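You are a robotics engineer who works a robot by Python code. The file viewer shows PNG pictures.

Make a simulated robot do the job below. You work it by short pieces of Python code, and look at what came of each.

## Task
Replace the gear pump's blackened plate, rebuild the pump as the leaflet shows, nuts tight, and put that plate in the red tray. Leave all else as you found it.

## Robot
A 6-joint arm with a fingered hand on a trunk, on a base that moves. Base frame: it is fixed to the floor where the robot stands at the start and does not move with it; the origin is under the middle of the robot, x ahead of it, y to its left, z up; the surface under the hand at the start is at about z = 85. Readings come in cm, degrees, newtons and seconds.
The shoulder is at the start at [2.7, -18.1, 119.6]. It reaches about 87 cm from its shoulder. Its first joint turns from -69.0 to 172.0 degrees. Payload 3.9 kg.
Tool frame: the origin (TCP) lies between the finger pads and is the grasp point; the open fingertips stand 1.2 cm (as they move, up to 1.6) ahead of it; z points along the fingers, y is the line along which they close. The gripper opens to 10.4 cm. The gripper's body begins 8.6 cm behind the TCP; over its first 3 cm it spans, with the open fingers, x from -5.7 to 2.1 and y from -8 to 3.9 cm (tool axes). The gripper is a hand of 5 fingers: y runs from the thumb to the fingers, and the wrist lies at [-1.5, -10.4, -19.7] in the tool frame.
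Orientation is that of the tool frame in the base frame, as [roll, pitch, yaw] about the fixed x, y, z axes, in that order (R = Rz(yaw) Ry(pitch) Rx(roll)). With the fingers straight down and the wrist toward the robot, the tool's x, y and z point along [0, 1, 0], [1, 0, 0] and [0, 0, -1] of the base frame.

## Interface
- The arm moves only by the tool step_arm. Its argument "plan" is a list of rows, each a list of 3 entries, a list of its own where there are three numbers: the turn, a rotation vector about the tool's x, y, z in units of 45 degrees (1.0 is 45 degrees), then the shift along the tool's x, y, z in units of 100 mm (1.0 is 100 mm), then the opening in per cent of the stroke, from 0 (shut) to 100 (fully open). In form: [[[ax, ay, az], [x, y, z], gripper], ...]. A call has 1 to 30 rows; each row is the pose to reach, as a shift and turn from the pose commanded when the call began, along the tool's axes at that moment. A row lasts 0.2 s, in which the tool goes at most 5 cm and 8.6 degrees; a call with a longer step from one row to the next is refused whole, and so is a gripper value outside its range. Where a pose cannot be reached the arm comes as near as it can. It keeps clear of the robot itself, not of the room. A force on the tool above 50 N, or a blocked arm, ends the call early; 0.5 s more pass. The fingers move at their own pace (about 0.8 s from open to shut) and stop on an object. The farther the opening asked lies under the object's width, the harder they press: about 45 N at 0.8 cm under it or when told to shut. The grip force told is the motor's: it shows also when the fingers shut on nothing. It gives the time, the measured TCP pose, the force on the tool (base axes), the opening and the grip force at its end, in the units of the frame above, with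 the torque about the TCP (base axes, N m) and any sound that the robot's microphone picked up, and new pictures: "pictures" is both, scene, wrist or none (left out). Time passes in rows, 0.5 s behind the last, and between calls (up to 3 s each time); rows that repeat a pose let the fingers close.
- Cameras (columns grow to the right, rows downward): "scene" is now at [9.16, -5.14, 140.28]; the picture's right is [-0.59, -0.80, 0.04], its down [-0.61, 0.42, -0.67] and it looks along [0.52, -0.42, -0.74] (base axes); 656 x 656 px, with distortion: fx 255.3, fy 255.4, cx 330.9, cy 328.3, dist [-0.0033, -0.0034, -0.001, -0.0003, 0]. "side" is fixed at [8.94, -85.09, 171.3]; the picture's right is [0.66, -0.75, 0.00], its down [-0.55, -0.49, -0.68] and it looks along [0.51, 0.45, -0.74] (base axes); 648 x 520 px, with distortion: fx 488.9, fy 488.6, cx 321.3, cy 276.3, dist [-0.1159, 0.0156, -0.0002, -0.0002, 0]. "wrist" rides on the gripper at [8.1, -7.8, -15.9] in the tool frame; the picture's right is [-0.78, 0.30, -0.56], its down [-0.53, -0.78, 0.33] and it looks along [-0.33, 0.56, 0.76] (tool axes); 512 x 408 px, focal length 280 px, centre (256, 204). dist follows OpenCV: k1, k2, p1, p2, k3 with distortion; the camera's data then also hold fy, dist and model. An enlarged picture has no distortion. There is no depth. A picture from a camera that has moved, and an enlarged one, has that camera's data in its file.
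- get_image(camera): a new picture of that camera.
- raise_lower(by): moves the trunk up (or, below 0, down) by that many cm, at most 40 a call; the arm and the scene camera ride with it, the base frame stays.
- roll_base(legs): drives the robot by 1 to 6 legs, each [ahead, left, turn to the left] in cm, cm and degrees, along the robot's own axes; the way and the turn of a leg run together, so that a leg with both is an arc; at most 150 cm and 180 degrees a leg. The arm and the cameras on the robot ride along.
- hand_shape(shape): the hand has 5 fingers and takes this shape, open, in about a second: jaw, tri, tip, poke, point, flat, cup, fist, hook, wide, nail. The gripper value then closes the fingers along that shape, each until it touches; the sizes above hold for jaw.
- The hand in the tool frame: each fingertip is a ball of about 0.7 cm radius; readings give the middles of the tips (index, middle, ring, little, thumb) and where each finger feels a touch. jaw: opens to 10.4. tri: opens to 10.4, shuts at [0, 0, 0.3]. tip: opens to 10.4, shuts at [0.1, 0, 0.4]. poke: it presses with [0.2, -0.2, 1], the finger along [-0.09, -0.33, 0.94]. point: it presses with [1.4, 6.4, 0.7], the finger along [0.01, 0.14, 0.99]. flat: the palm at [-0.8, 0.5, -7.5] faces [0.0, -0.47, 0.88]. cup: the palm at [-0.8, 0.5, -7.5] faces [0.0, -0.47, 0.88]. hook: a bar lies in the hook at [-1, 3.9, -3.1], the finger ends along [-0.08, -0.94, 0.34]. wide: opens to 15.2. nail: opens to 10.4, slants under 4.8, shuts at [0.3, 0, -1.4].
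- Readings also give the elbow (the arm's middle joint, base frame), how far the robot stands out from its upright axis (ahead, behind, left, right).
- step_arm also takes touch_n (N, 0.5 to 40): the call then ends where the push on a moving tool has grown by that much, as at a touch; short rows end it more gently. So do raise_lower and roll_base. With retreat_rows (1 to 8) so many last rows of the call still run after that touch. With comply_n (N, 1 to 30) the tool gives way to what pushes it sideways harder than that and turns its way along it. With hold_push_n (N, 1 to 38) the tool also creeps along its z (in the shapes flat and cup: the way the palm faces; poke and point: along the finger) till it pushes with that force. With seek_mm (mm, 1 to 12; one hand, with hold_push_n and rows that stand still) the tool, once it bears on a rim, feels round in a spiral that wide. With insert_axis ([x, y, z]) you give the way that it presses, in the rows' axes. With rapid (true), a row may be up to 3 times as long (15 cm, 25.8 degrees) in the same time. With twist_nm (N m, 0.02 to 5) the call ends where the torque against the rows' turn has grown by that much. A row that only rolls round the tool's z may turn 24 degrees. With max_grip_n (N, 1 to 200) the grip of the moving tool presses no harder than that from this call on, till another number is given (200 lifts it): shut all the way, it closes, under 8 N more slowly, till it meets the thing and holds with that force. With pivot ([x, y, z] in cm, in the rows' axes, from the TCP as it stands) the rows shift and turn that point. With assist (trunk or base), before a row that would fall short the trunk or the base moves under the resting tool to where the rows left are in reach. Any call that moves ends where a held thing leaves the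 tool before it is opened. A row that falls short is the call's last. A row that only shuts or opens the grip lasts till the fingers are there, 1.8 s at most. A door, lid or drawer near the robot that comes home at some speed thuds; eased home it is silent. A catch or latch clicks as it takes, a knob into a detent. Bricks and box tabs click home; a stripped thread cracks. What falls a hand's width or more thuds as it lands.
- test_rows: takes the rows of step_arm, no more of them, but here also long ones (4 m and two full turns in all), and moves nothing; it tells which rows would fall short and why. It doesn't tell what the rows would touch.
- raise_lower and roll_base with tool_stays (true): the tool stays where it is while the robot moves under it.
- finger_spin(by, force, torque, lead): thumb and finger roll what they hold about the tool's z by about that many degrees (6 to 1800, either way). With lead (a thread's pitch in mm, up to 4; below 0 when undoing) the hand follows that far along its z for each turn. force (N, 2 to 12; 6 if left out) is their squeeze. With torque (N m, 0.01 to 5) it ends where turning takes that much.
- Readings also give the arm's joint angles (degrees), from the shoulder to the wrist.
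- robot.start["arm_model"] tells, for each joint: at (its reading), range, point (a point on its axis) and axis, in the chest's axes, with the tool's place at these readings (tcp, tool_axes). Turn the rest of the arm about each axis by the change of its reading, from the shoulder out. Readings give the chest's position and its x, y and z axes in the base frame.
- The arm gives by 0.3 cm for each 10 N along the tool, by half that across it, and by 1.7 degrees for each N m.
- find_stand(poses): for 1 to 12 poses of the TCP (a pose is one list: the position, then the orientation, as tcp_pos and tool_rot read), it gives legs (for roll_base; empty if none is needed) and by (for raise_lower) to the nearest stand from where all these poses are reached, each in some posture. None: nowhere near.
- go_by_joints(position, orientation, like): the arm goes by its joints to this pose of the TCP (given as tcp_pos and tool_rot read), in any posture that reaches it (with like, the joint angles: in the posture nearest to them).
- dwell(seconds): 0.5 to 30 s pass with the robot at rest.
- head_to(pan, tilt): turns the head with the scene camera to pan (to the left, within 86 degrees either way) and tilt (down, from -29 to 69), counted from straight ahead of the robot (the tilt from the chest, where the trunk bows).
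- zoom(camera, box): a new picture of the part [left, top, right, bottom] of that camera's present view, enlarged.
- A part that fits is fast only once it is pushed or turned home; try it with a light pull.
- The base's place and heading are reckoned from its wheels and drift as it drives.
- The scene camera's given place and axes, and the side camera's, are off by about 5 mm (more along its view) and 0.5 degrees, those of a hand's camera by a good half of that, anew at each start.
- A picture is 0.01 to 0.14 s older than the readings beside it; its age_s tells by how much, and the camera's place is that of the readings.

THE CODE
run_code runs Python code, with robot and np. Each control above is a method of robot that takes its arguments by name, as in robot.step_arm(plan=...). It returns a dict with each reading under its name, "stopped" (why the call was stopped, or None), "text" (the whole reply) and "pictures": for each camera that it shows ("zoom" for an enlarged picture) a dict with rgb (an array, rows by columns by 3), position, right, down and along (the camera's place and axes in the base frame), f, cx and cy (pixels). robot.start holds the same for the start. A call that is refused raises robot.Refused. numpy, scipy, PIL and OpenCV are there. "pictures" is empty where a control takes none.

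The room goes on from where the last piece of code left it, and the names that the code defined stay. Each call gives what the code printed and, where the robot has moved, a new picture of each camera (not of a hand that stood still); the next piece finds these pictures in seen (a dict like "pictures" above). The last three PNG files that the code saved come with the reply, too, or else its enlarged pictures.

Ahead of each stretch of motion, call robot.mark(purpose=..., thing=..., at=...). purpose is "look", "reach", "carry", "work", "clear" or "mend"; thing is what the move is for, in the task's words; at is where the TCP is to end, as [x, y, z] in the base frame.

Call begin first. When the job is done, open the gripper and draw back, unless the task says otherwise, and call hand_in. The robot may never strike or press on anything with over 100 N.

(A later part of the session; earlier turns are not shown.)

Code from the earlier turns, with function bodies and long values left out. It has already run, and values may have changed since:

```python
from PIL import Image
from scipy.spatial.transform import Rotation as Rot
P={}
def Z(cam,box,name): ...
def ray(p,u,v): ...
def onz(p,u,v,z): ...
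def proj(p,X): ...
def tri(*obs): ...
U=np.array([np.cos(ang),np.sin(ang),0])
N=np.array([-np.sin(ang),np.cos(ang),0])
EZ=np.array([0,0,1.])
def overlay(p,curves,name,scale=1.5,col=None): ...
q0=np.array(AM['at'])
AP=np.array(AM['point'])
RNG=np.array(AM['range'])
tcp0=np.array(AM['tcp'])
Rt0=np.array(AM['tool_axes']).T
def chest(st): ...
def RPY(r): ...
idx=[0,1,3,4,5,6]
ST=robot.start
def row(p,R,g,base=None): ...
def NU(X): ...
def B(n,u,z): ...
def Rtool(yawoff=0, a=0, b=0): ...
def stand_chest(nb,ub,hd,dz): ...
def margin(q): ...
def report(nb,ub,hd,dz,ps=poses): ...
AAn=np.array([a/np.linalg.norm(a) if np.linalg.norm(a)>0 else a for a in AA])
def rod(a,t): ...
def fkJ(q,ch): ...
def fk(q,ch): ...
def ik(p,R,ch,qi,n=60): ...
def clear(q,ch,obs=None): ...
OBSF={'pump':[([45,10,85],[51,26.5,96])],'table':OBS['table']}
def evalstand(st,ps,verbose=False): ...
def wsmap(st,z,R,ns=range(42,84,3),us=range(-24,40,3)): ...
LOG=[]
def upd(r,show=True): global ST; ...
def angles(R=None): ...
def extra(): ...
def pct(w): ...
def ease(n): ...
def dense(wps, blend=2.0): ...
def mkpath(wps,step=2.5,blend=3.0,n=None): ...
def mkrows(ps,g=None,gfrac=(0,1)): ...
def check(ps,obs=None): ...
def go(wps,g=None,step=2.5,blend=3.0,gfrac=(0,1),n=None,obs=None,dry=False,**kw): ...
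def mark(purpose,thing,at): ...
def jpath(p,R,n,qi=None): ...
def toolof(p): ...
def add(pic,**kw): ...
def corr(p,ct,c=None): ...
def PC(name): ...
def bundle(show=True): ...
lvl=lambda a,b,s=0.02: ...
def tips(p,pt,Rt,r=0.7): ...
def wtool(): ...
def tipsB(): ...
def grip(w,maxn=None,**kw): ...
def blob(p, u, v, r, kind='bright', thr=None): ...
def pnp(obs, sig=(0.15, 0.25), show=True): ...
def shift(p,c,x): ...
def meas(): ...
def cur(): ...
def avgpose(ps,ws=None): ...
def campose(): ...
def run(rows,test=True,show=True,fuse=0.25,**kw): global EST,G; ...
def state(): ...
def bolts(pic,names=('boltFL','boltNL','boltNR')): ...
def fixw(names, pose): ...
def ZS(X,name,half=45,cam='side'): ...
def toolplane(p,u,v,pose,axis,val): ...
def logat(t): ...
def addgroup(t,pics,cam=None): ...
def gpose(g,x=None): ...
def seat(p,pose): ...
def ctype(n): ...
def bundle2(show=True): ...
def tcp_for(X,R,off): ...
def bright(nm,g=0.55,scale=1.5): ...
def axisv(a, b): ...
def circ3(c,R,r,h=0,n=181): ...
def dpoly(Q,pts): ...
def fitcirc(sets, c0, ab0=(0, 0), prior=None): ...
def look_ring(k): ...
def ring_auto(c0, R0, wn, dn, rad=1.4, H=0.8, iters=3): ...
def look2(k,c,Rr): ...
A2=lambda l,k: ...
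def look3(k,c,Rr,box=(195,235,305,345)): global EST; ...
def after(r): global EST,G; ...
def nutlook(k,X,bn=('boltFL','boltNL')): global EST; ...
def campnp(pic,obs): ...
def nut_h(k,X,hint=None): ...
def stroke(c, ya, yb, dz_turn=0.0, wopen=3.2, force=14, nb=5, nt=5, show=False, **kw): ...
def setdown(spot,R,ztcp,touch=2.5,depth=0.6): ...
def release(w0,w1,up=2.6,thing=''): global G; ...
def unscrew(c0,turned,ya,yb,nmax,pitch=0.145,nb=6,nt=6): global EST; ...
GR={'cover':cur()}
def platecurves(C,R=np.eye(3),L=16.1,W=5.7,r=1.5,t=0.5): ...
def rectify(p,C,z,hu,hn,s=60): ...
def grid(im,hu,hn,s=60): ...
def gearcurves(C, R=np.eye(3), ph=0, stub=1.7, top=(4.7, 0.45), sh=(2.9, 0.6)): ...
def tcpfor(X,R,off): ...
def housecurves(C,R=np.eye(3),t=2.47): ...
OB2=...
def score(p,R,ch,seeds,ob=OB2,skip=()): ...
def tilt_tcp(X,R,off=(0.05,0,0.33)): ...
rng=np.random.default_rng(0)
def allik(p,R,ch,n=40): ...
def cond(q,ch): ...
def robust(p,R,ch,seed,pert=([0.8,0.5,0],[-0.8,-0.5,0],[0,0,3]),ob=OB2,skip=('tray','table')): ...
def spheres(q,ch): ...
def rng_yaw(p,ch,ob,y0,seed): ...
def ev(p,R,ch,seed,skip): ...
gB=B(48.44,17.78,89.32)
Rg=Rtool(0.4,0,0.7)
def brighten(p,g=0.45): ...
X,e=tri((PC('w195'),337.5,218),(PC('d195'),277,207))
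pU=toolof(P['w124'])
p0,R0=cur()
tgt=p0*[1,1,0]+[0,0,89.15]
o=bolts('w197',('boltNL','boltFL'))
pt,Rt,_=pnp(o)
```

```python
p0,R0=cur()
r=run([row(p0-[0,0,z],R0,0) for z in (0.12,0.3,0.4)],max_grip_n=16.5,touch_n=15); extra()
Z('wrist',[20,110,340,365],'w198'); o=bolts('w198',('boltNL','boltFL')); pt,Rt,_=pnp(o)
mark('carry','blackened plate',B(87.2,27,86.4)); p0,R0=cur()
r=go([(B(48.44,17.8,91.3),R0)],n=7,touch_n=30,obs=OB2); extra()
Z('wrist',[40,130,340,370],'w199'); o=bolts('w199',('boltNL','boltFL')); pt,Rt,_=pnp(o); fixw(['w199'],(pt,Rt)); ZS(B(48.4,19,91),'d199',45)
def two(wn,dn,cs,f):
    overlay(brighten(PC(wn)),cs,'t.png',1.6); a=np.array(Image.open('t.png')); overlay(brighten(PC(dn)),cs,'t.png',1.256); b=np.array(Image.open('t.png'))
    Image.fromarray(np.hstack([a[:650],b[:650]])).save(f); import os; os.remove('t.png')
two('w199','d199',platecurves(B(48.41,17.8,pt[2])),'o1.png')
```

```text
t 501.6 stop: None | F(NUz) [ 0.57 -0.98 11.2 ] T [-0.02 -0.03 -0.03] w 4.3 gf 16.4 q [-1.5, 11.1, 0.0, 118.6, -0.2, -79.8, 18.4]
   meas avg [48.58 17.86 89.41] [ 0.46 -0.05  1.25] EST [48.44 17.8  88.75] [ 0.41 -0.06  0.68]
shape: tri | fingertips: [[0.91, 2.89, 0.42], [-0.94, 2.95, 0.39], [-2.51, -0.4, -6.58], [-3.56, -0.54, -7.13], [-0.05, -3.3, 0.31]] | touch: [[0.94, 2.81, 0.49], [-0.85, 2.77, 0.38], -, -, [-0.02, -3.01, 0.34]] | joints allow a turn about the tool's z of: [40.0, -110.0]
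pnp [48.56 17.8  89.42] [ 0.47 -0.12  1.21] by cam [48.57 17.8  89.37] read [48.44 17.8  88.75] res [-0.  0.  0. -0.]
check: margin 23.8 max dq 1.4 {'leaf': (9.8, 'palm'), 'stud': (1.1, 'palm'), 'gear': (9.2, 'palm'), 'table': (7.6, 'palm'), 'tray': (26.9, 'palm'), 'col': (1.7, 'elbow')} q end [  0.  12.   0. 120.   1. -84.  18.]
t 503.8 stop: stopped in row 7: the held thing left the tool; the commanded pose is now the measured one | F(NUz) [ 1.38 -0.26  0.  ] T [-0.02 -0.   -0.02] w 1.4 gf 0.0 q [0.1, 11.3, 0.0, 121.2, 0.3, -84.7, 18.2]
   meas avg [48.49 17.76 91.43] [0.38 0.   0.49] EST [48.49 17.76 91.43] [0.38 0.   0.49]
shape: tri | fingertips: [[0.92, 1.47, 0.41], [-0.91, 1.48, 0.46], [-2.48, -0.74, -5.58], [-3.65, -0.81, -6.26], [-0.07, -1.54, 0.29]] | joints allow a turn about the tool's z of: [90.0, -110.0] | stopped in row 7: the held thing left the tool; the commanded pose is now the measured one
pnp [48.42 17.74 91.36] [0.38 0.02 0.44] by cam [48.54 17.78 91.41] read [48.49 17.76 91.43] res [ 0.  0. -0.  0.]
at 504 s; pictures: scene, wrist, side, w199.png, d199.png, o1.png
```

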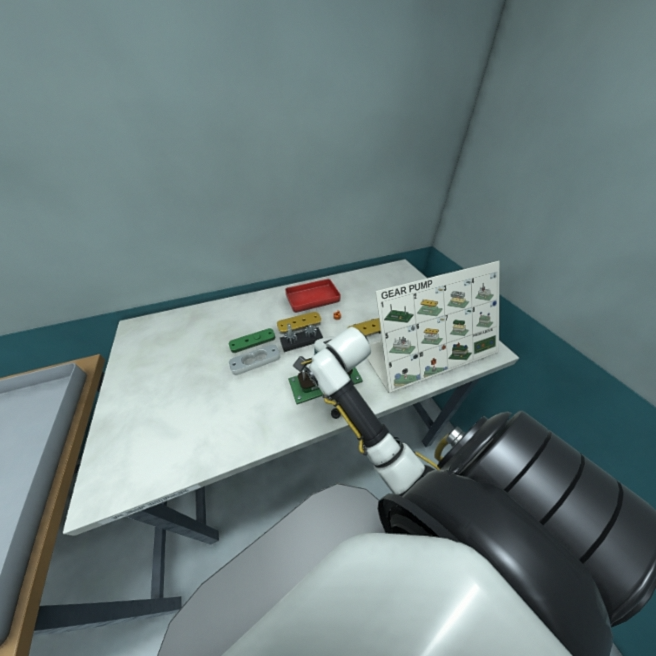

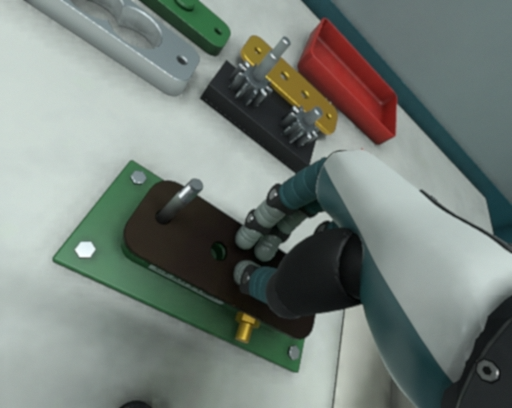

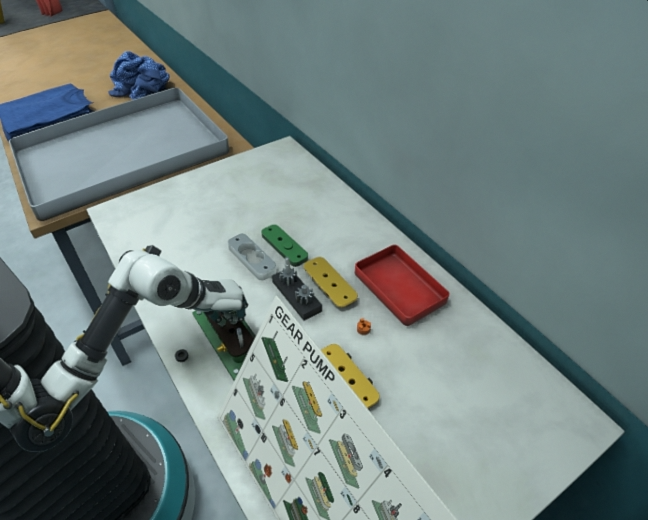

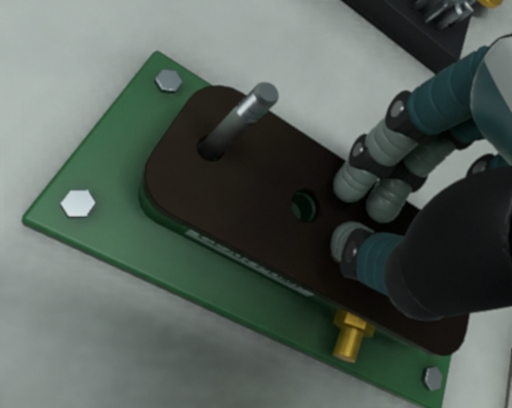

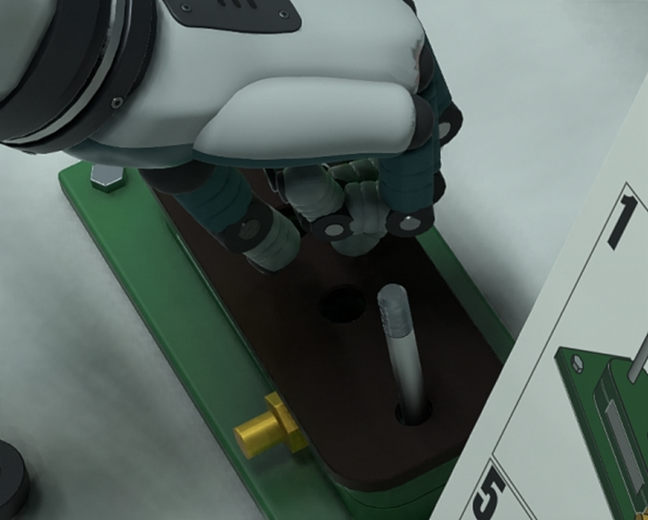

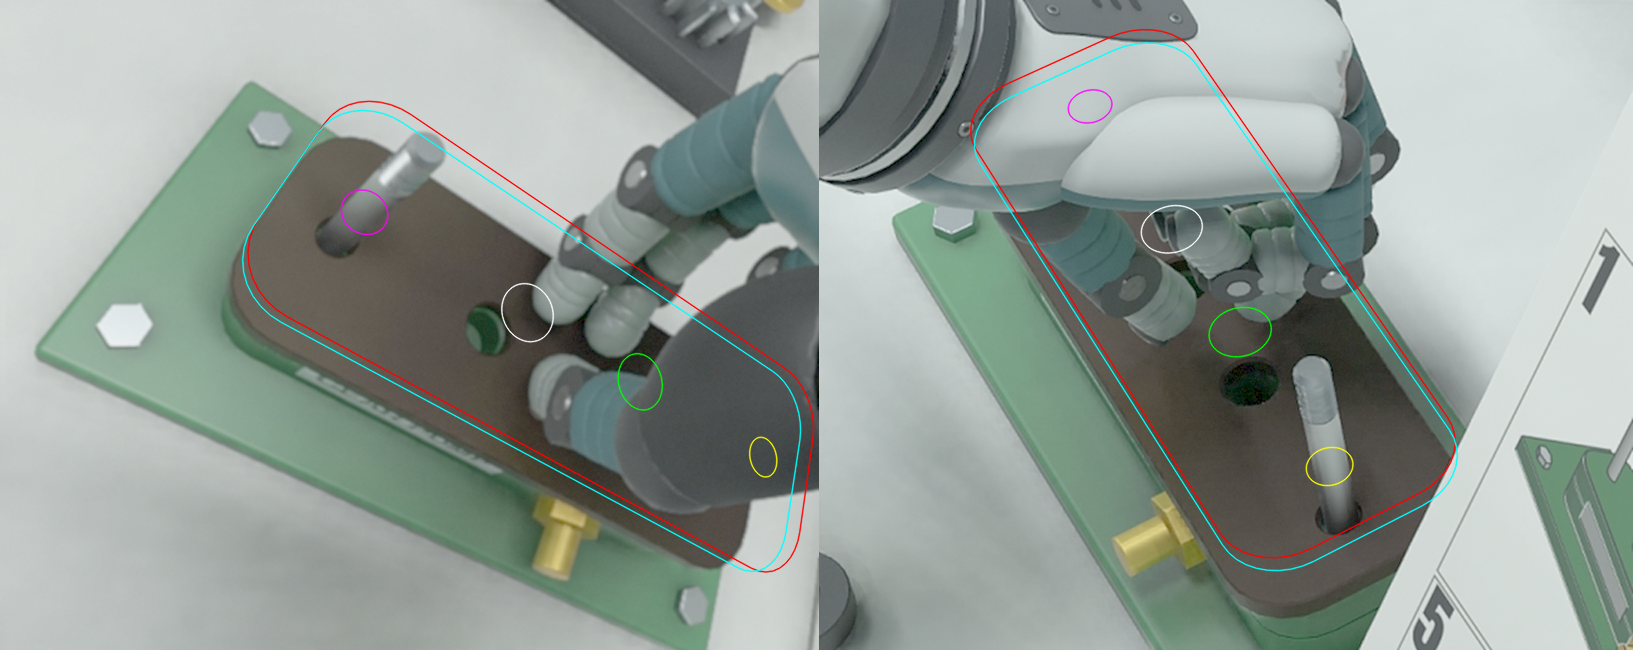

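```python
import inspect
p=robot.get_image(camera='side')['pictures']['side']; Image.fromarray(p['rgb']).resize((1296,1040),Image.LANCZOS).save('a_side.png')
p=robot.get_image(camera='scene')['pictures']['scene']; Image.fromarray(p['rgb']).resize((984,984),Image.LANCZOS).save('a_scene.png')
p=robot.get_image(camera='wrist')['pictures']['wrist']; Image.fromarray(p['rgb']).resize((1024,816),Image.LANCZOS).save('a_wrist.png')
print(ST['text'])
```

```text
t: 503.8
tcp_pos: [42.28, -29.57, 91.44]
tool_rot: [179.5, 0.0, 75.6]
ft_force: [1.4, -0.1, 0.0]
torque: [-0.02, 0.01, -0.02]
grip_width: 1.4
grip_force: 0.0
shape: tri
fingertips: [[0.92, 1.47, 0.41], [-0.91, 1.48, 0.46], [-2.48, -0.74, -5.58], [-3.65, -0.81, -6.26], [-0.07, -1.54, 0.29]]
joint angles: [0.1, 11.3, 0.0, 121.2, 0.3, -84.7, 18.2]
elbow: [3.99, -24.7, 97.21]
joints allow a turn about the tool's z of: [90.0, -110.0]
trunk travel left (down, up): [-40.1, 5.7]
robot x, y, heading: [-0.37, -0.15, -0.2]
stands out: [47.4, 28.4, 28.4, 36.2]
chest position: [-2.79, -0.31, 129.65]
chest axes: [[1.0, 0.0, -0.0098], [0.0, 1.0, 0.0025], [0.0098, -0.0025, 0.9999]]
head pan, tilt: [-36.5, 44.5]
stopped in row 7: the held thing left the tool; the commanded pose is now the measured one
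at 504 s; pictures: a_side.png, a_scene.png, a_wrist.png
```

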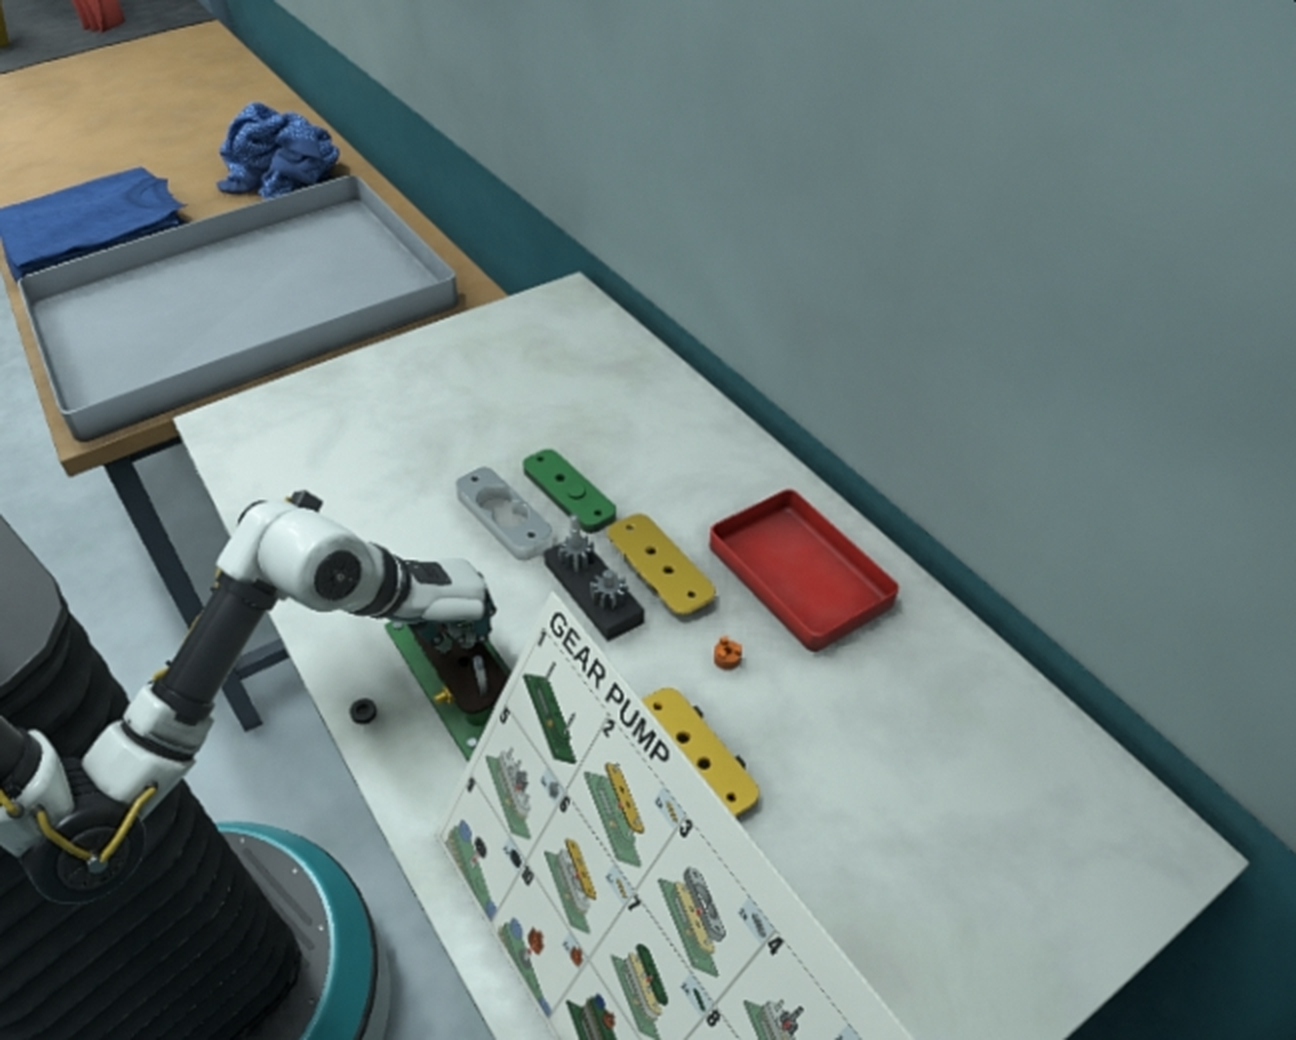

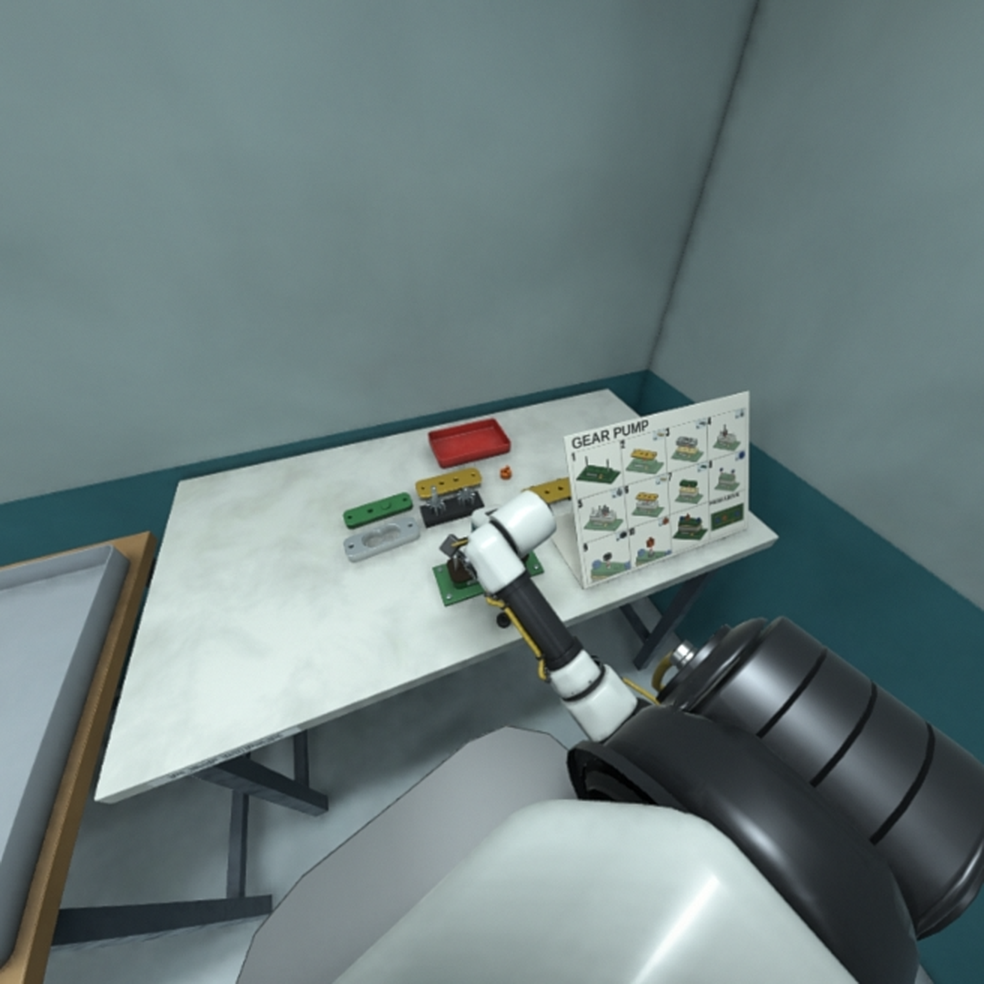

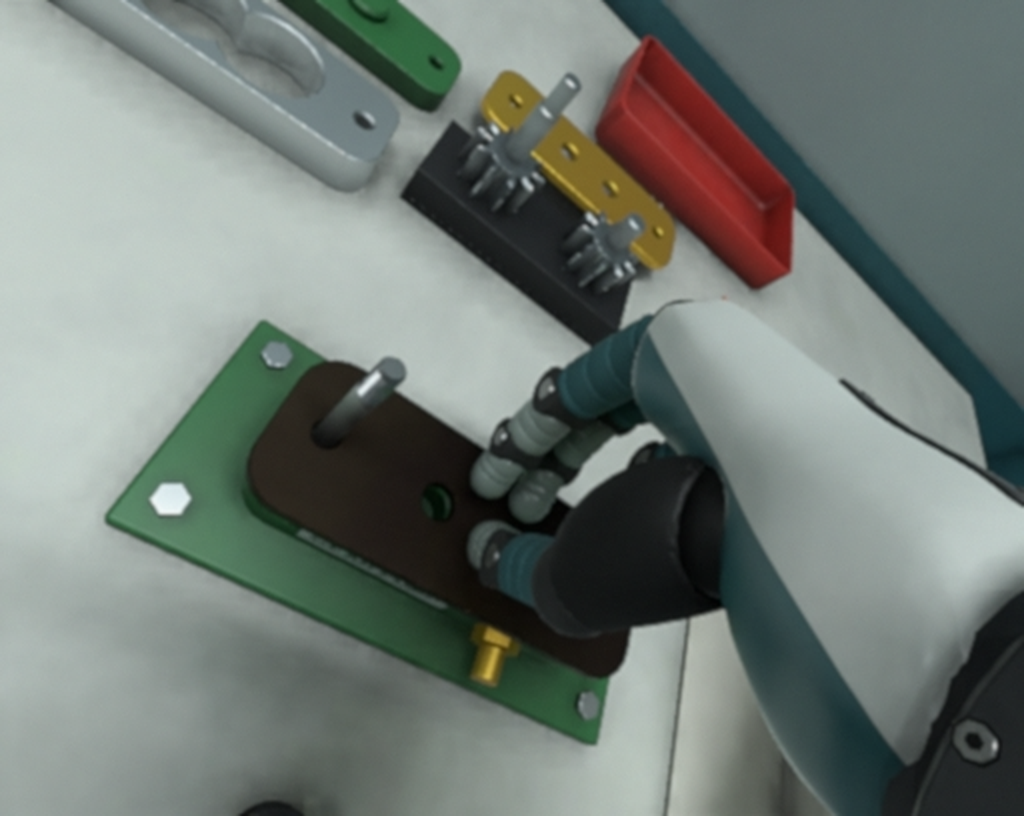

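```python
def show(i):
    r=LOG[i]; p=np.array(r['tcp_pos']); R=RPY(r['tool_rot'])
    ft=np.array(r['fingertips']); tb=[np.round(NU(p+R@f),2).tolist() for f in ft[[0,1,4]]]
    print(i,r['t'],r.get('shape'),'tcp',NU(p),'F',NU(r['ft_force']),'w',r['grip_width'],'gf',r['grip_force'],'tips',tb,(r['stopped'] or '')[:50])
print(len(LOG))
for i in range(len(LOG)):
    if LOG[i].get('shape')=='tri' or i>len(LOG)-14: show(i)
```

```text
5  0.1 ] w 10.11 gf 0.0 tips [[54.18, 16.69, 98.28], [53.92, 18.54, 98.13], [42.41, 17.61, 98.33]] 
96 329.3 tri tcp [48.38 17.82 94.16] F [ 0.25 -1.    0.5 ] w 6.21 gf 0.1 tips [[52.36, 16.86, 93.76], [52.36, 18.68, 93.81], [44.68, 17.85, 93.79]] 
97 331.1 tri tcp [48.3  17.94 93.89] F [ 0.87 -0.23 -0.8 ] w 4.26 gf 21.7 tips [[51.13, 17.0, 93.51], [51.08, 18.78, 93.57], [45.58, 17.98, 93.68]] 
98 332.6 tri tcp [48.31 17.7  95.28] F [-0.48  0.54 -3.3 ] w 3.66 gf 21.9 tips [[51.01, 16.77, 94.92], [51.08, 18.54, 94.88], [45.67, 17.72, 95.01]] 
99 334.9 tri tcp [48.47 17.74 99.25] F [ 0.16  0.99 -3.5 ] w 3.75 gf 16.9 tips [[51.17, 16.81, 98.88], [51.23, 18.49, 98.82], [45.76, 17.83, 98.88]] 
100 341.7 tri tcp [72.32 -0.02 87.5 ] F [ 0.27  0.24 -2.6 ] w 3.77 gf 17.3 tips [[75.03, -1.05, 87.11], [75.1, 0.65, 87.09], [69.57, 0.36, 87.14]] 
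101 343.6 tri tcp [72.52 -0.07 86.6 ] F [ 0.1  -0.03 -2.  ] w 3.83 gf 16.7 tips [[75.24, -1.1, 86.22], [75.3, 0.6, 86.19], [69.81, 0.13, 86.29]] stopped in row 7: the force on the tool changed by
102 346.1 tri tcp [72.52  0.   89.45] F [-0.33  0.71  0.2 ] w 7.09 gf 0.0 tips [[76.69, -1.11, 89.02], [76.83, 0.55, 89.06], [68.25, 0.3, 89.19]] 
103 351.9 tri tcp [48.46 17.98 93.18] F [ 0.   0.  -0.1] w 7.25 gf 0.0 tips [[52.8, 17.21, 92.77], [52.71, 18.86, 92.77], [44.05, 18.04, 92.89]] 
104 353.8 tri tcp [48.4  17.91 92.33] F [0.83 0.4  0.  ] w 5.39 gf 9.3 tips [[51.88, 17.0, 91.94], [51.93, 18.79, 91.87], [45.0, 17.92, 92.08]] 
105 355.5 tri tcp [48.28 17.9  93.59] F [-0.35 -0.53 -0.1 ] w 2.56 gf 9.1 tips [[49.99, 17.14, 93.26], [49.88, 18.84, 93.37], [47.12, 17.81, 93.6]] stopped in row 5: the held thing left the tool; th
106 360.0 tri tcp [48.32 17.74 91.83] F [-0.94  0.35 -0.5 ] w 4.17 gf 15.2 tips [[51.09, 16.84, 91.44], [51.15, 18.61, 91.4], [45.43, 17.64, 91.52]] 
107 360.8 tri tcp [48.33 17.81 92.07] F [-0.27 -0.24 -6.7 ] w 4.09 gf 15.1 tips [[51.15, 16.9, 91.74], [51.15, 18.68, 91.62], [45.57, 17.78, 91.76]] 
108 362.6 tri tcp [48.42 17.83 93.99] F [0.52 0.79 0.4 ] w 4.78 gf 0.0 tips [[51.5, 16.9, 93.65], [51.63, 18.71, 93.65], [45.21, 17.87, 93.65]] 
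109 363.9 tri tcp [48.31 17.68 92.36] F [ 0.36 -0.2  -0.7 ] w 6.37 gf 0.2 tips [[52.35, 16.76, 91.9], [52.24, 18.56, 92.04], [44.3, 17.77, 92.08]] 
110 365.4 tri tcp [48.54 17.83 92.31] F [-0.63  0.37  0.6 ] w 4.82 gf 19.2 tips [[51.61, 16.91, 91.9], [51.68, 18.66, 91.9], [45.1, 17.85, 92.05]] 
111 366.6 tri tcp [48.54 17.76 93.1 ] F [-0.28  0.9  -4.7 ] w 4.37 gf 19.3 tips [[51.46, 16.76, 92.78], [51.4, 18.63, 92.69], [45.3, 17.79, 92.79]] 
112 369.5 tri tcp [48.62 17.71 98.56] F [-0.9   0.13 -4.7 ] w 4.28 gf 17.9 tips [[51.54, 16.71, 98.24], [51.48, 18.58, 98.15], [45.38, 17.74, 98.25]] 
113 375.5 tri tcp [74.76 17.41 88.05] F [-0.37 -0.21 -4.5 ] w 4.24 gf 17.5 tips [[77.6, 16.6, 87.65], [77.66, 18.19, 87.66], [71.52, 17.45, 87.74]] 
114 377.4 tri tcp [74.77 17.42 87.48] F [ 0.31 -0.39 -2.8 ] w 4.27 gf 18.1 tips [[77.62, 16.61, 87.08], [77.67, 18.2, 87.09], [71.53, 17.45, 87.17]] stopped in row 7: the force on the tool changed by
115 379.7 tri tcp [74.58 17.31 90.06] F [ 0.12 -0.34  0.5 ] w 6.69 gf 0.1 tips [[78.52, 16.28, 89.71], [78.61, 18.13, 89.69], [70.34, 17.37, 89.71]] 
116 384.2 tri tcp [48.28 16.08 98.59] F [ 0.05  0.19 -0.5 ] w 8.03 gf 0.0 tips [[53.01, 15.14, 98.2], [52.96, 16.96, 98.21], [43.52, 16.07, 98.3]] 
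136 423.7 tri tcp [48.31 17.75 96.39] F [-0.54 -0.48  0.  ] w 9.49 gf 0.1 tips [[54.22, 16.76, 96.15], [54.01, 18.63, 95.97], [42.38, 17.84, 96.17]] 
137 427.1 tri tcp [48.5  17.84 91.05] F [-0.35 -0.94 -0.5 ] w 6.43 gf 6.0 tips [[52.53, 16.91, 90.66], [52.27, 18.68, 90.66], [44.56, 17.82, 90.77]] 
138 428.3 tri tcp [48.43 17.66 91.24] F [0.71 0.33 1.6 ] w 4.51 gf 25.8 tips [[51.34, 16.73, 90.9], [51.49, 18.52, 90.84], [45.4, 17.69, 90.87]] 
139 429.9 tri tcp [48.38 17.66 92.27] F [ 1.4  -0.17 -3.6 ] w 3.68 gf 26.3 tips [[51.2, 16.74, 91.8], [51.22, 18.4, 91.81], [45.69, 17.59, 92.0]] 
140 432.2 tri tcp [48.44 17.72 95.44] F [ 0.58 -3.26 -3.1 ] w 3.77 gf 20.0 tips [[51.26, 16.79, 94.97], [51.22, 18.48, 95.0], [45.65, 17.58, 95.19]] stopped in row 7: the force on the tool changed by
141 433.5 tri tcp [48.37 17.83 95.7 ] F [ 0.66 -1.   -4.  ] w 3.81 gf 19.8 tips [[51.19, 16.91, 95.23], [51.15, 18.6, 95.26], [45.49, 17.71, 95.36]] stopped in row 4: the force on the tool changed by
142 437.0 tri tcp [48.45 17.79 91.95] F [2.99 1.9  5.  ] w 3.85 gf 19.6 tips [[51.2, 16.91, 91.42], [51.23, 18.56, 91.57], [45.7, 17.66, 91.65]] stopped in row 14: the force on the tool changed b
143 440.0 tri tcp [48.33 17.84 90.93] F [-0.29  0.08 -0.4 ] w 6.24 gf 0.1 tips [[52.06, 16.94, 90.52], [52.13, 18.62, 90.42], [44.45, 17.85, 90.67]] 
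144 441.6 tri tcp [48.48 17.69 91.13] F [ 0.7 -0.5  2.7] w 4.04 gf 17.9 tips [[51.11, 16.82, 90.77], [51.26, 18.53, 90.85], [45.56, 17.64, 90.84]] 
145 443.4 tri tcp [48.31 17.85 93.06] F [ 2.91  0.06 -3.6 ] w 3.89 gf 18.3 tips [[51.01, 16.92, 92.72], [51.1, 18.68, 92.72], [45.47, 17.8, 92.79]] 
146 445.2 tri tcp [48.34 17.8  95.2 ] F [ 1.11 -0.09 -3.2 ] w 3.84 gf 17.5 tips [[51.04, 16.87, 94.85], [51.04, 18.67, 94.89], [45.38, 17.71, 94.93]] 
147 447.1 tri tcp [48.3  17.96 97.62] F [-0.91 -0.69 -2.4 ] w 3.87 gf 18.4 tips [[51.0, 17.03, 97.27], [51.01, 18.83, 97.3], [45.35, 17.89, 97.36]] 
148 453.0 tri tcp [63.55 -0.82 87.96] F [-1.7  -0.17 -2.9 ] w 3.87 gf 18.1 tips [[66.18, -1.94, 87.62], [66.32, -0.14, 87.65], [60.61, -0.68, 87.69]] 
149 454.9 tri tcp [63.61 -0.69 86.97] F [-0.44 -0.09 -1.8 ] w 3.85 gf 17.9 tips [[66.09, -1.82, 86.64], [66.37, -0.02, 86.66], [60.66, -0.56, 86.7]] stopped in row 7: the force on the tool changed by
150 457.4 tri tcp [63.57 -0.83 89.98] F [-0.15 -0.17 -0.2 ] w 6.53 gf 0.0 tips [[67.42, -2.07, 89.58], [67.6, -0.24, 89.65], [59.53, -0.5, 89.68]] 
151 461.9 tri tcp [48.29 19.75 96.56] F [-0.11 -0.8  -0.9 ] w 8.07 gf 0.0 tips [[52.47, 17.48, 96.21], [53.05, 19.16, 96.04], [43.83, 21.21, 96.26]] 
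159 482.7 tip tcp [48.37 17.6  90.13] F [-0.29  0.08  0.6 ] w 7.04 gf 0.1 tips [[52.54, 17.53, 89.75], [48.01, 18.53, 94.88], [44.16, 17.62, 89.83]] 
160 483.8 tip tcp [48.54 17.35 89.42] F [-0.24 -0.14  0.1 ] w 6.72 gf 0.0 tips [[52.47, 17.32, 88.97], [48.19, 18.25, 94.17], [44.45, 17.34, 89.11]] 
161 485.7 tip tcp [48.54 17.35 89.42] F [-0.8   0.11  0.5 ] w 4.62 gf 19.0 tips [[51.67, 17.4, 89.01], [48.27, 18.27, 95.01], [45.35, 17.39, 89.12]] 
162 487.7 tip tcp [49.   17.3  90.98] F [13.17 -0.28 -0.3 ] w 2.65 gf 19.1 tips [[50.97, 17.34, 90.71], [48.69, 18.16, 96.71], [48.31, 17.05, 91.31]] stopped in row 6: the force on the tool changed by
163 491.2 tip tcp [48.4  17.79 91.58] F [-0.92  0.04  0.3 ] w 7.81 gf 0.0 tips [[52.82, 17.77, 91.09], [48.02, 18.66, 96.26], [43.88, 17.82, 91.24]] 
164 492.1 tri tcp [48.39 17.76 91.58] F [-0.16  0.97  0.3 ] w 9.41 gf 0.0 tips [[54.27, 16.79, 91.26], [53.74, 18.59, 91.16], [42.43, 17.81, 91.47]] 
165 494.7 tri tcp [48.56 17.66 89.36] F [-0.19  0.05  0.9 ] w 7.17 gf 25.0 tips [[52.42, 16.79, 88.94], [52.48, 18.59, 88.95], [44.13, 17.72, 88.99]] 
166 495.6 tri tcp [48.44 17.8  89.34] F [ 0.17 -0.15 -0.2 ] w 6.63 gf 0.0 tips [[52.34, 16.87, 88.98], [52.41, 18.67, 88.96], [44.31, 17.83, 88.93]] 
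167 497.5 tri tcp [48.47 17.78 89.3 ] F [ 0.67 -0.59  0.4 ] w 4.93 gf 19.1 tips [[51.69, 16.85, 88.97], [51.78, 18.62, 88.9], [45.1, 17.75, 88.98]] 
168 499.0 tri tcp [48.43 17.88 90.72] F [ 0.08 -0.85 -4.  ] w 4.35 gf 19.2 tips [[51.39, 16.99, 90.39], [51.47, 18.8, 90.44], [45.34, 17.93, 90.43]] 
169 500.6 tri tcp [48.4  17.86 89.62] F [1.49 0.54 6.9 ] w 4.29 gf 18.9 tips [[51.29, 16.92, 89.25], [51.25, 18.73, 89.32], [45.32, 17.92, 89.31]] 
170 501.6 tri tcp [48.58 17.92 89.44] F [ 0.57 -0.98 11.2 ] w 4.3 gf 16.4 tips [[51.48, 16.98, 89.09], [51.55, 18.83, 89.12], [45.29, 17.99, 89.06]] 
171 503.8 tri tcp [48.45 17.75 91.44] F [ 1.38 -0.26  0.  ] w 1.4 gf 0.0 tips [[49.91, 16.81, 91.04], [49.94, 18.64, 90.99], [46.91, 17.83, 91.14]] stopped in row 7: the held thing left the tool; th
at 504 s; pictures: none, as the robot has not moved
```

```python
print(robot.start['arm_model'])
print(RNG, idx)
print(OB2); print(OBSF)
import dis
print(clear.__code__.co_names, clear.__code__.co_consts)
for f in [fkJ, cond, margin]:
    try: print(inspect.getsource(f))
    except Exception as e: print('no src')
q=np.array(ST['joint angles']); pt,Rt,pts,axs=fkJ(q,chest(ST))
for i in range(7): print(i,NU(pts[i]),np.round(NU(axs[i]),2), 'tool', np.round(Rt.T@(pts[i]-pt),1), np.round(Rt.T@axs[i],2))
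print(clear(q,chest(ST),OB2))
ZS(B(63.3,40,86.5),'d_np',50)
ZS(B(63.3,38,86.5),'s_np',55,'scene')
```

```text
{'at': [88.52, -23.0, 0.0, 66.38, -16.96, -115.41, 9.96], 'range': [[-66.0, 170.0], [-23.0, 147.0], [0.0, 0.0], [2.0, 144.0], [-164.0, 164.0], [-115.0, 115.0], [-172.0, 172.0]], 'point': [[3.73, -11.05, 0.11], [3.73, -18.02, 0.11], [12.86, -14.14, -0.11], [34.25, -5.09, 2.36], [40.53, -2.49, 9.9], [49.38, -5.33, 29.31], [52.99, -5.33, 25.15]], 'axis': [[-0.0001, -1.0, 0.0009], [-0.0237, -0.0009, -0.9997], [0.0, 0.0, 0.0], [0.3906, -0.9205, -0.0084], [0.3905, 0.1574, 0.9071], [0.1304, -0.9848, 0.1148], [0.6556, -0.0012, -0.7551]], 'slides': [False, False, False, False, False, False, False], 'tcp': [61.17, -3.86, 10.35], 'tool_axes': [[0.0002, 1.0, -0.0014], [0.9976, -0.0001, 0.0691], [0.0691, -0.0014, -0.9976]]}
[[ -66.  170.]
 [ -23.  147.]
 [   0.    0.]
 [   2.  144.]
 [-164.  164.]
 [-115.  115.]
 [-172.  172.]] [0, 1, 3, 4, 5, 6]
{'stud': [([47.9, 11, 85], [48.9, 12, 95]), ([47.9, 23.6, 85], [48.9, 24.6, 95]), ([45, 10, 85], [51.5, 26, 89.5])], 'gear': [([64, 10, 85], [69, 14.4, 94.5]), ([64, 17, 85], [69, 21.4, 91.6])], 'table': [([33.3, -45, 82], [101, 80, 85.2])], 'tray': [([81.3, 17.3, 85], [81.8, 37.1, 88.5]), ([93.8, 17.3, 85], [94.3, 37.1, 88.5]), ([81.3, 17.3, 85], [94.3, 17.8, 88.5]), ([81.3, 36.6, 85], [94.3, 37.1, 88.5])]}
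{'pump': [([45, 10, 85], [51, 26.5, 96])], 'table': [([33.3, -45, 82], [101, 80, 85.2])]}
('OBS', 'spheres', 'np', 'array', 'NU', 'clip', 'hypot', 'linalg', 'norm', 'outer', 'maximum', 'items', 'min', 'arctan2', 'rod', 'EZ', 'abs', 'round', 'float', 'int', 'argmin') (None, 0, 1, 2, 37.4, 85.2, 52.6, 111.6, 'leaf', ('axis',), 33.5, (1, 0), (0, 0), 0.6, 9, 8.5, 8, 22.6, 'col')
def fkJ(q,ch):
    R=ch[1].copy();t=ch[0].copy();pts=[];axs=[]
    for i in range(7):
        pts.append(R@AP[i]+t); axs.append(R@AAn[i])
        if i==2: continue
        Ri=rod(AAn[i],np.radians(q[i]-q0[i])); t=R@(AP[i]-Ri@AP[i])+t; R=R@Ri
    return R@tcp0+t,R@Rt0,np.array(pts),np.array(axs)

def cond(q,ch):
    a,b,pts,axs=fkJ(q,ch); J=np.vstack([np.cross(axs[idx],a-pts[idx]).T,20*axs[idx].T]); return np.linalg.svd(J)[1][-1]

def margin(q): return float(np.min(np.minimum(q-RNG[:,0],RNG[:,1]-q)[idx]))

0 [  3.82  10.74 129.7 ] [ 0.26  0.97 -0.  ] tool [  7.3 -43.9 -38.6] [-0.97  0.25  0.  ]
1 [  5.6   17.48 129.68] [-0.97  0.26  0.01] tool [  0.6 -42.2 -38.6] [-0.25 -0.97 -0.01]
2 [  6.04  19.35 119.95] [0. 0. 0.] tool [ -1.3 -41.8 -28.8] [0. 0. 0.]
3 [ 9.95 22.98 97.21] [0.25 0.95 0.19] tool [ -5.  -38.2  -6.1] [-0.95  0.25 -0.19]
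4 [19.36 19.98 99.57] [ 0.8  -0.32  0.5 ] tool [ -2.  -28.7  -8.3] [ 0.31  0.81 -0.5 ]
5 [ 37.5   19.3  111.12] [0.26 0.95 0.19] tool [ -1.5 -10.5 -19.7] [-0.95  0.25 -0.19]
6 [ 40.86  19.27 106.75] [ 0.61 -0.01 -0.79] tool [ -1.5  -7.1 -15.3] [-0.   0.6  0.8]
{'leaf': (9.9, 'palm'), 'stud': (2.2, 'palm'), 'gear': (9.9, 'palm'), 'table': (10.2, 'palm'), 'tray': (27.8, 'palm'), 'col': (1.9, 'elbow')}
at 504 s; pictures: d_np.png, s_np.png
```

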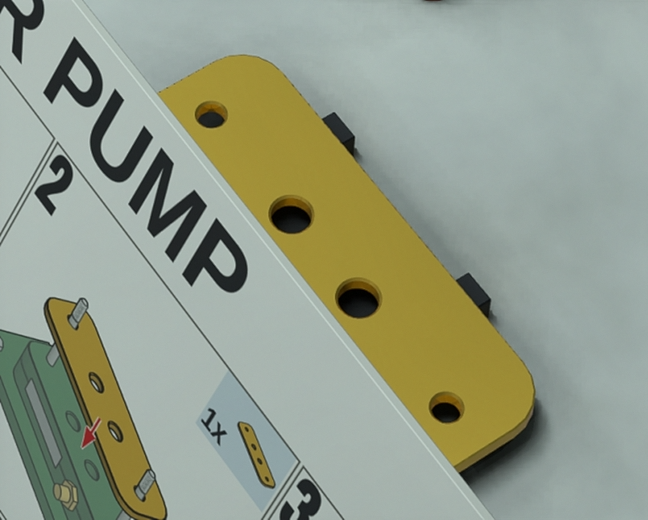

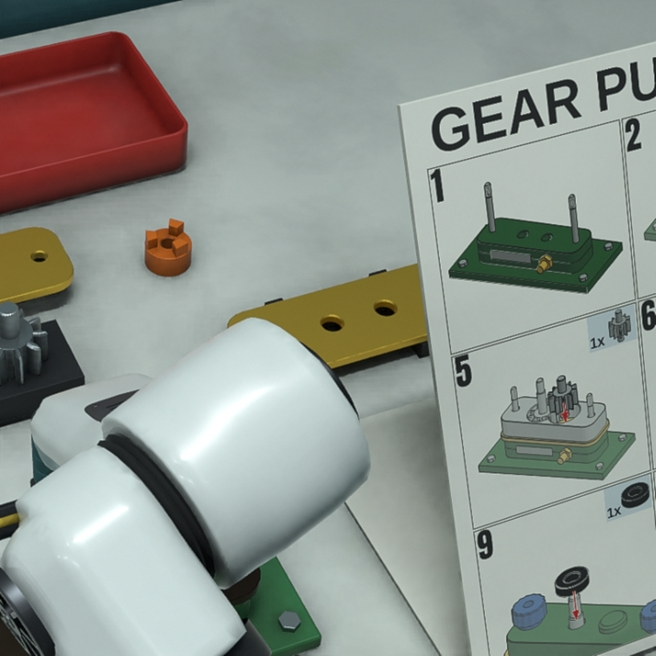

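```python
import time
from scipy.optimize import minimize
t0=time.time()
pd=PC('d_np'); ps_=PC('s_np')
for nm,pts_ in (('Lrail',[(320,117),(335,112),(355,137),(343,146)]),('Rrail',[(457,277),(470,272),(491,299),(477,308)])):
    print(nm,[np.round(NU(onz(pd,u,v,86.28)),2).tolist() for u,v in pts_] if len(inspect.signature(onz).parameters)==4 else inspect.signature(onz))
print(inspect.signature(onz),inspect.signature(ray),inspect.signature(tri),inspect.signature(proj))
Xn_=B(63.28,40.13,86.3)
ch=stand_chest(9,-4,30,14)
for yaw in (-160,-180):
    for q in allik(Xn_,Rtool(yaw),ch,30): print(yaw,np.round(q),round(margin(q),1),round(cond(q,ch),1),clear(q,ch,OB2))
print(time.time()-t0)
```

```text
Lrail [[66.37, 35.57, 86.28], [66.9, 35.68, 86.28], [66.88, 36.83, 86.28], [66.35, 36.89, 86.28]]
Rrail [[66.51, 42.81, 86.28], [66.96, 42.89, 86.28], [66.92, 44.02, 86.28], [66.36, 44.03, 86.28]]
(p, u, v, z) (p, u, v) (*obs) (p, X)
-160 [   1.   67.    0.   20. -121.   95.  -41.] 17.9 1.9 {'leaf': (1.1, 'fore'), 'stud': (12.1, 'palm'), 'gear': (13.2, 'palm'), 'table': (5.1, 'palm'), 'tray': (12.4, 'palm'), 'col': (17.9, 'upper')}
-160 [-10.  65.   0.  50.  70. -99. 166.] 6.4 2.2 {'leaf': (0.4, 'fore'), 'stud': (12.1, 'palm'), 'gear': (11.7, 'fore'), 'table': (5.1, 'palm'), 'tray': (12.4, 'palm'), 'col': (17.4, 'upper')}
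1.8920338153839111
at 504 s; pictures: none, as the robot has not moved
```

```python
def brod(a,th):
    K=np.array([[0,-a[2],a[1]],[a[2],0,-a[0]],[-a[1],a[0],0]])
    return np.eye(3)+np.sin(th)[:,None,None]*K+(1-np.cos(th))[:,None,None]*(K@K)
def bfk(Q,cp,cR_):
    n=len(Q); R=cR_.copy(); t=cp.copy(); pts=np.zeros((n,7,3)); axs=np.zeros((n,7,3))
    for i in range(7):
        pts[:,i]=R@AP[i]+t; axs[:,i]=R@AAn[i]
        if i==2: continue
        Ri=brod(AAn[i],np.radians(Q[:,i]-q0[i])); t=np.einsum('nij,nj->ni',R,AP[i]-Ri@AP[i])+t; R=R@Ri
    return R@tcp0+t,R@Rt0,pts,axs
def bJ(a,pts,axs): return np.concatenate([np.cross(axs[:,idx],a[:,None]-pts[:,idx]),20*axs[:,idx]],2).transpose(0,2,1)
def bik(Pp,Rr,cp,cR_,Q,n=40):
    Q=Q.copy()
    for it in range(n):
        a,b,pts,axs=bfk(Q,cp,cR_)
        e=np.concatenate([Pp-a,20*Rot.from_matrix(Rr@b.transpose(0,2,1)).as_rotvec()],1)
        J=bJ(a,pts,axs)
        dq=np.degrees(np.einsum('nji,nj->ni',J,np.linalg.solve(J@J.transpose(0,2,1)+0.3*np.eye(6),e[...,None])[...,0]))
        dq*=np.minimum(1,25/np.maximum(np.abs(dq).max(1),1e-9))[:,None]
        Q[:,idx]=np.clip(Q[:,idx]+dq,RNG[idx,0]-0.5,RNG[idx,1]+0.5)
    return Q,np.linalg.norm(e,axis=1)
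MNU=np.array([N,U,EZ])
def bsph(Q,cp,cR_):
    pt,Rt,pts,axs=bfk(Q,cp,cR_); a5=axs[:,4]; fa=pts[:,4]+a5*20.7; S=[];r=[]
    for t in np.linspace(0.4,1,5): S.append(pts[:,1]+t*(pts[:,3]-pts[:,1])); r.append(4.0)
    S.append(pts[:,3]); r.append(6.0)
    for s,rr in ((-4,4.2),(-1.5,4.2),(1.5,3.8),(4,3.0),(6.5,2.7),(9,2.7),(11.5,2.7),(14,2.8),(16.5,3.2),(19,3.8),(21,4.0)): S.append(pts[:,4]+a5*s); r.append(rr)
    S+= [pts[:,5],pts[:,6],pts[:,5]*0.7+fa*0.3]; r+=[4.4,3.9,4.2]
    for x,rr in [((-1.5,-5.5,-13),3.6),((8.1,-7.8,-15.9),3),((-4,3,-6.5),2),((-4,0,-9.5),2),((-3.6,-4,-12),2.3),((0.5,5,-6),1.8),((-3,4.6,-6),1.8),((0,-4.5,-6),2)]:
        S.append(pt+Rt@np.array(x,float)); r.append(rr)
    cd=np.linalg.svd(bJ(pt,pts,axs),compute_uv=False)[:,-1]
    return np.stack(S,1)@MNU.T,np.array(r),cd
def bleaf(S,r):
    a=np.array([37.4,85.2]); d=np.array([52.6,111.6])-a; x=S[...,[0,2]]-a
    t=np.clip(x@d/(d@d),0,1); dd=np.linalg.norm(x-t[...,None]*d,axis=-1)
    return (np.hypot(dd,np.maximum(33.5-S[...,1],0))-r).min(1)
def bmargin(Q): return np.minimum(Q-RNG[:,0],RNG[:,1]-Q)[:,idx].min(1)
def bstand(St):
    cs=[stand_chest(*s) for s in St]; return np.array([c[0] for c in cs]),np.array([c[1] for c in cs])
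t0=time.time(); n=12000
St=np.c_[rng.uniform(-5,12,n),rng.uniform(-25,30,n),rng.uniform(-30,110,n),rng.uniform(0,15.5,n)]
ang=np.radians(St[:,2]+14.8); ok=St[:,0]+17*(abs(np.cos(ang))+abs(np.sin(ang)))<32.5
St=St[ok]; n=len(St); cp,cR_=bstand(St)
Y=np.c_[rng.uniform(-195,-165,n),rng.uniform(-5,5,n),rng.uniform(-2,2,n)]
Rr=np.array([Rtool(*y) for y in Y]); Pp=np.tile(Xn_,(n,1))
Q0=np.c_[rng.uniform(-60,170,n),rng.uniform(20,140,n),np.zeros(n),rng.uniform(10,90,n),rng.uniform(-160,160,n),rng.choice([-95,95],n),rng.uniform(-170,170,n)]
Q,e=bik(Pp,Rr,cp,cR_,Q0,45); S,r_,cd=bsph(Q,cp,cR_); lf=bleaf(S,r_); mg=bmargin(Q)
sc=np.where(e<0.05,np.minimum.reduce([lf,mg/3,cd*1.2]),-9)
print(n,(e<0.05).sum(),time.time()-t0)
for i in np.argsort(-sc)[:25]: print(np.round(St[i]),np.round(Y[i]),np.round(Q[i][idx]),round(lf[i],1),round(mg[i],1),round(cd[i],1))
```

```text
11077 183 12.879672288894653
[11. 13. 88. 12.] [-170.   -2.   -1.] [158. 135.  40. -70. -99. 129.] 12.7 11.9 5.1
[ 8.  7. 23.  0.] [-179.    1.   -0.] [-52. 104.  53. -47.  91.  -7.] 3.9 14.4 3.5
[ 8. 30. 39.  5.] [-182.   -4.    2.] [ -53.  118.   84.  151.  -69. -149.] 12.1 12.7 3.1
[10. 19. 96. 11.] [-171.   -4.   -1.] [ 159.  136.   44.  -69. -102.  133.] 12.8 11.0 5.5
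[ 5. 27. 45. 12.] [-173.    1.   -1.] [ -22.   76.   78.  105.  -91. -147.] 3.8 23.7 2.8
[ 5. 24. 46. 14.] [-174.    4.   -0.] [ -28.   77.   73.  111.  -86. -155.] 5.7 17.0 2.7
[ 5. 26. 42.  8.] [-167.   -3.   -2.] [-56. 100.  66. -48.  76.   6.] 9.4 9.6 3.2
[ 6.  7. 70.  4.] [-172.    4.   -1.] [ 160.  118.   27.  -82. -105.  128.] 11.0 9.5 2.7
[ 4. 16. 35.  4.] [-166.    5.   -0.] [-57.  99.  52. -45.  87. -15.] 5.7 9.2 2.7
[ 6. 17. 40. 12.] [-167.   -4.   -1.] [ -25.   75.   77.   95.  -93. -154.] 3.1 17.7 2.7
[ 9.  8. 82.  5.] [-168.   -3.   -1.] [161. 128.  69.  96. 102. -84.] 10.2 8.6 4.9
[ 8.  8. 75. 10.] [-182.    2.   -2.] [ 149.  127.   19.  -62. -103.  144.] 9.0 11.6 2.3
[ 9. 13. 90.  5.] [-166.   -4.    2.] [156. 134.  68. 100. 107. -82.] 10.4 7.9 5.2
[11. 16. 91. 10.] [-178.   -0.   -2.] [ 154.  136.   41.  -62. -107.  134.] 12.1 7.6 5.2
[ 6.  7. 78.  8.] [-169.    1.    1.] [147. 131.  40. 109. 106. -68.] 6.4 8.6 2.1
[ 5. 18. 48. 13.] [-193.    3.   -1.] [-40.  71.  38. -53.  88.   3.] 3.5 25.7 2.1
[-0. 28. 61. 12.] [-179.   -1.    0.] [ -42.   80.   52.  130.  -85. -163.] 5.9 9.3 2.1
[-1. 25. 45.  3.] [-167.    1.   -1.] [-52.  97.  47. -46.  91.  -7.] 3.8 14.0 2.0
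[ 8. 13. 85.  9.] [-183.   -1.   -0.] [ 146.  132.   25.  -58. -108.  146.] 9.3 7.3 3.1
[ 4. 16. 45. 11.] [-188.   -1.   -0.] [ -36.   81.   58.  123.  -87. -158.] 5.5 14.2 2.0
[ 2. 28. 62. 13.] [-185.    1.    1.] [ -53.   81.   52.  143.  -81. -165.] 8.2 6.9 2.2
[ 2. 22. 59. 14.] [-184.    5.   -1.] [-44.  67.  29. -50.  90.  -9.] 3.5 21.5 1.9
[ 7. 23. 46. 11.] [-172.   -3.    1.] [-37.  78.  56. -69.  88.   9.] 5.8 26.5 1.8
[ 4. 12. 53. 11.] [-174.   -2.    2.] [-44.  71.  27. -63.  94. -18.] 3.4 21.0 1.7
[ 6. 18. 99.  8.] [-169.   -2.   -1.] [ 137.  141.   23.  -51. -104.  140.] 9.8 6.2 3.0
at 504 s; pictures: none, as the robot has not moved
```

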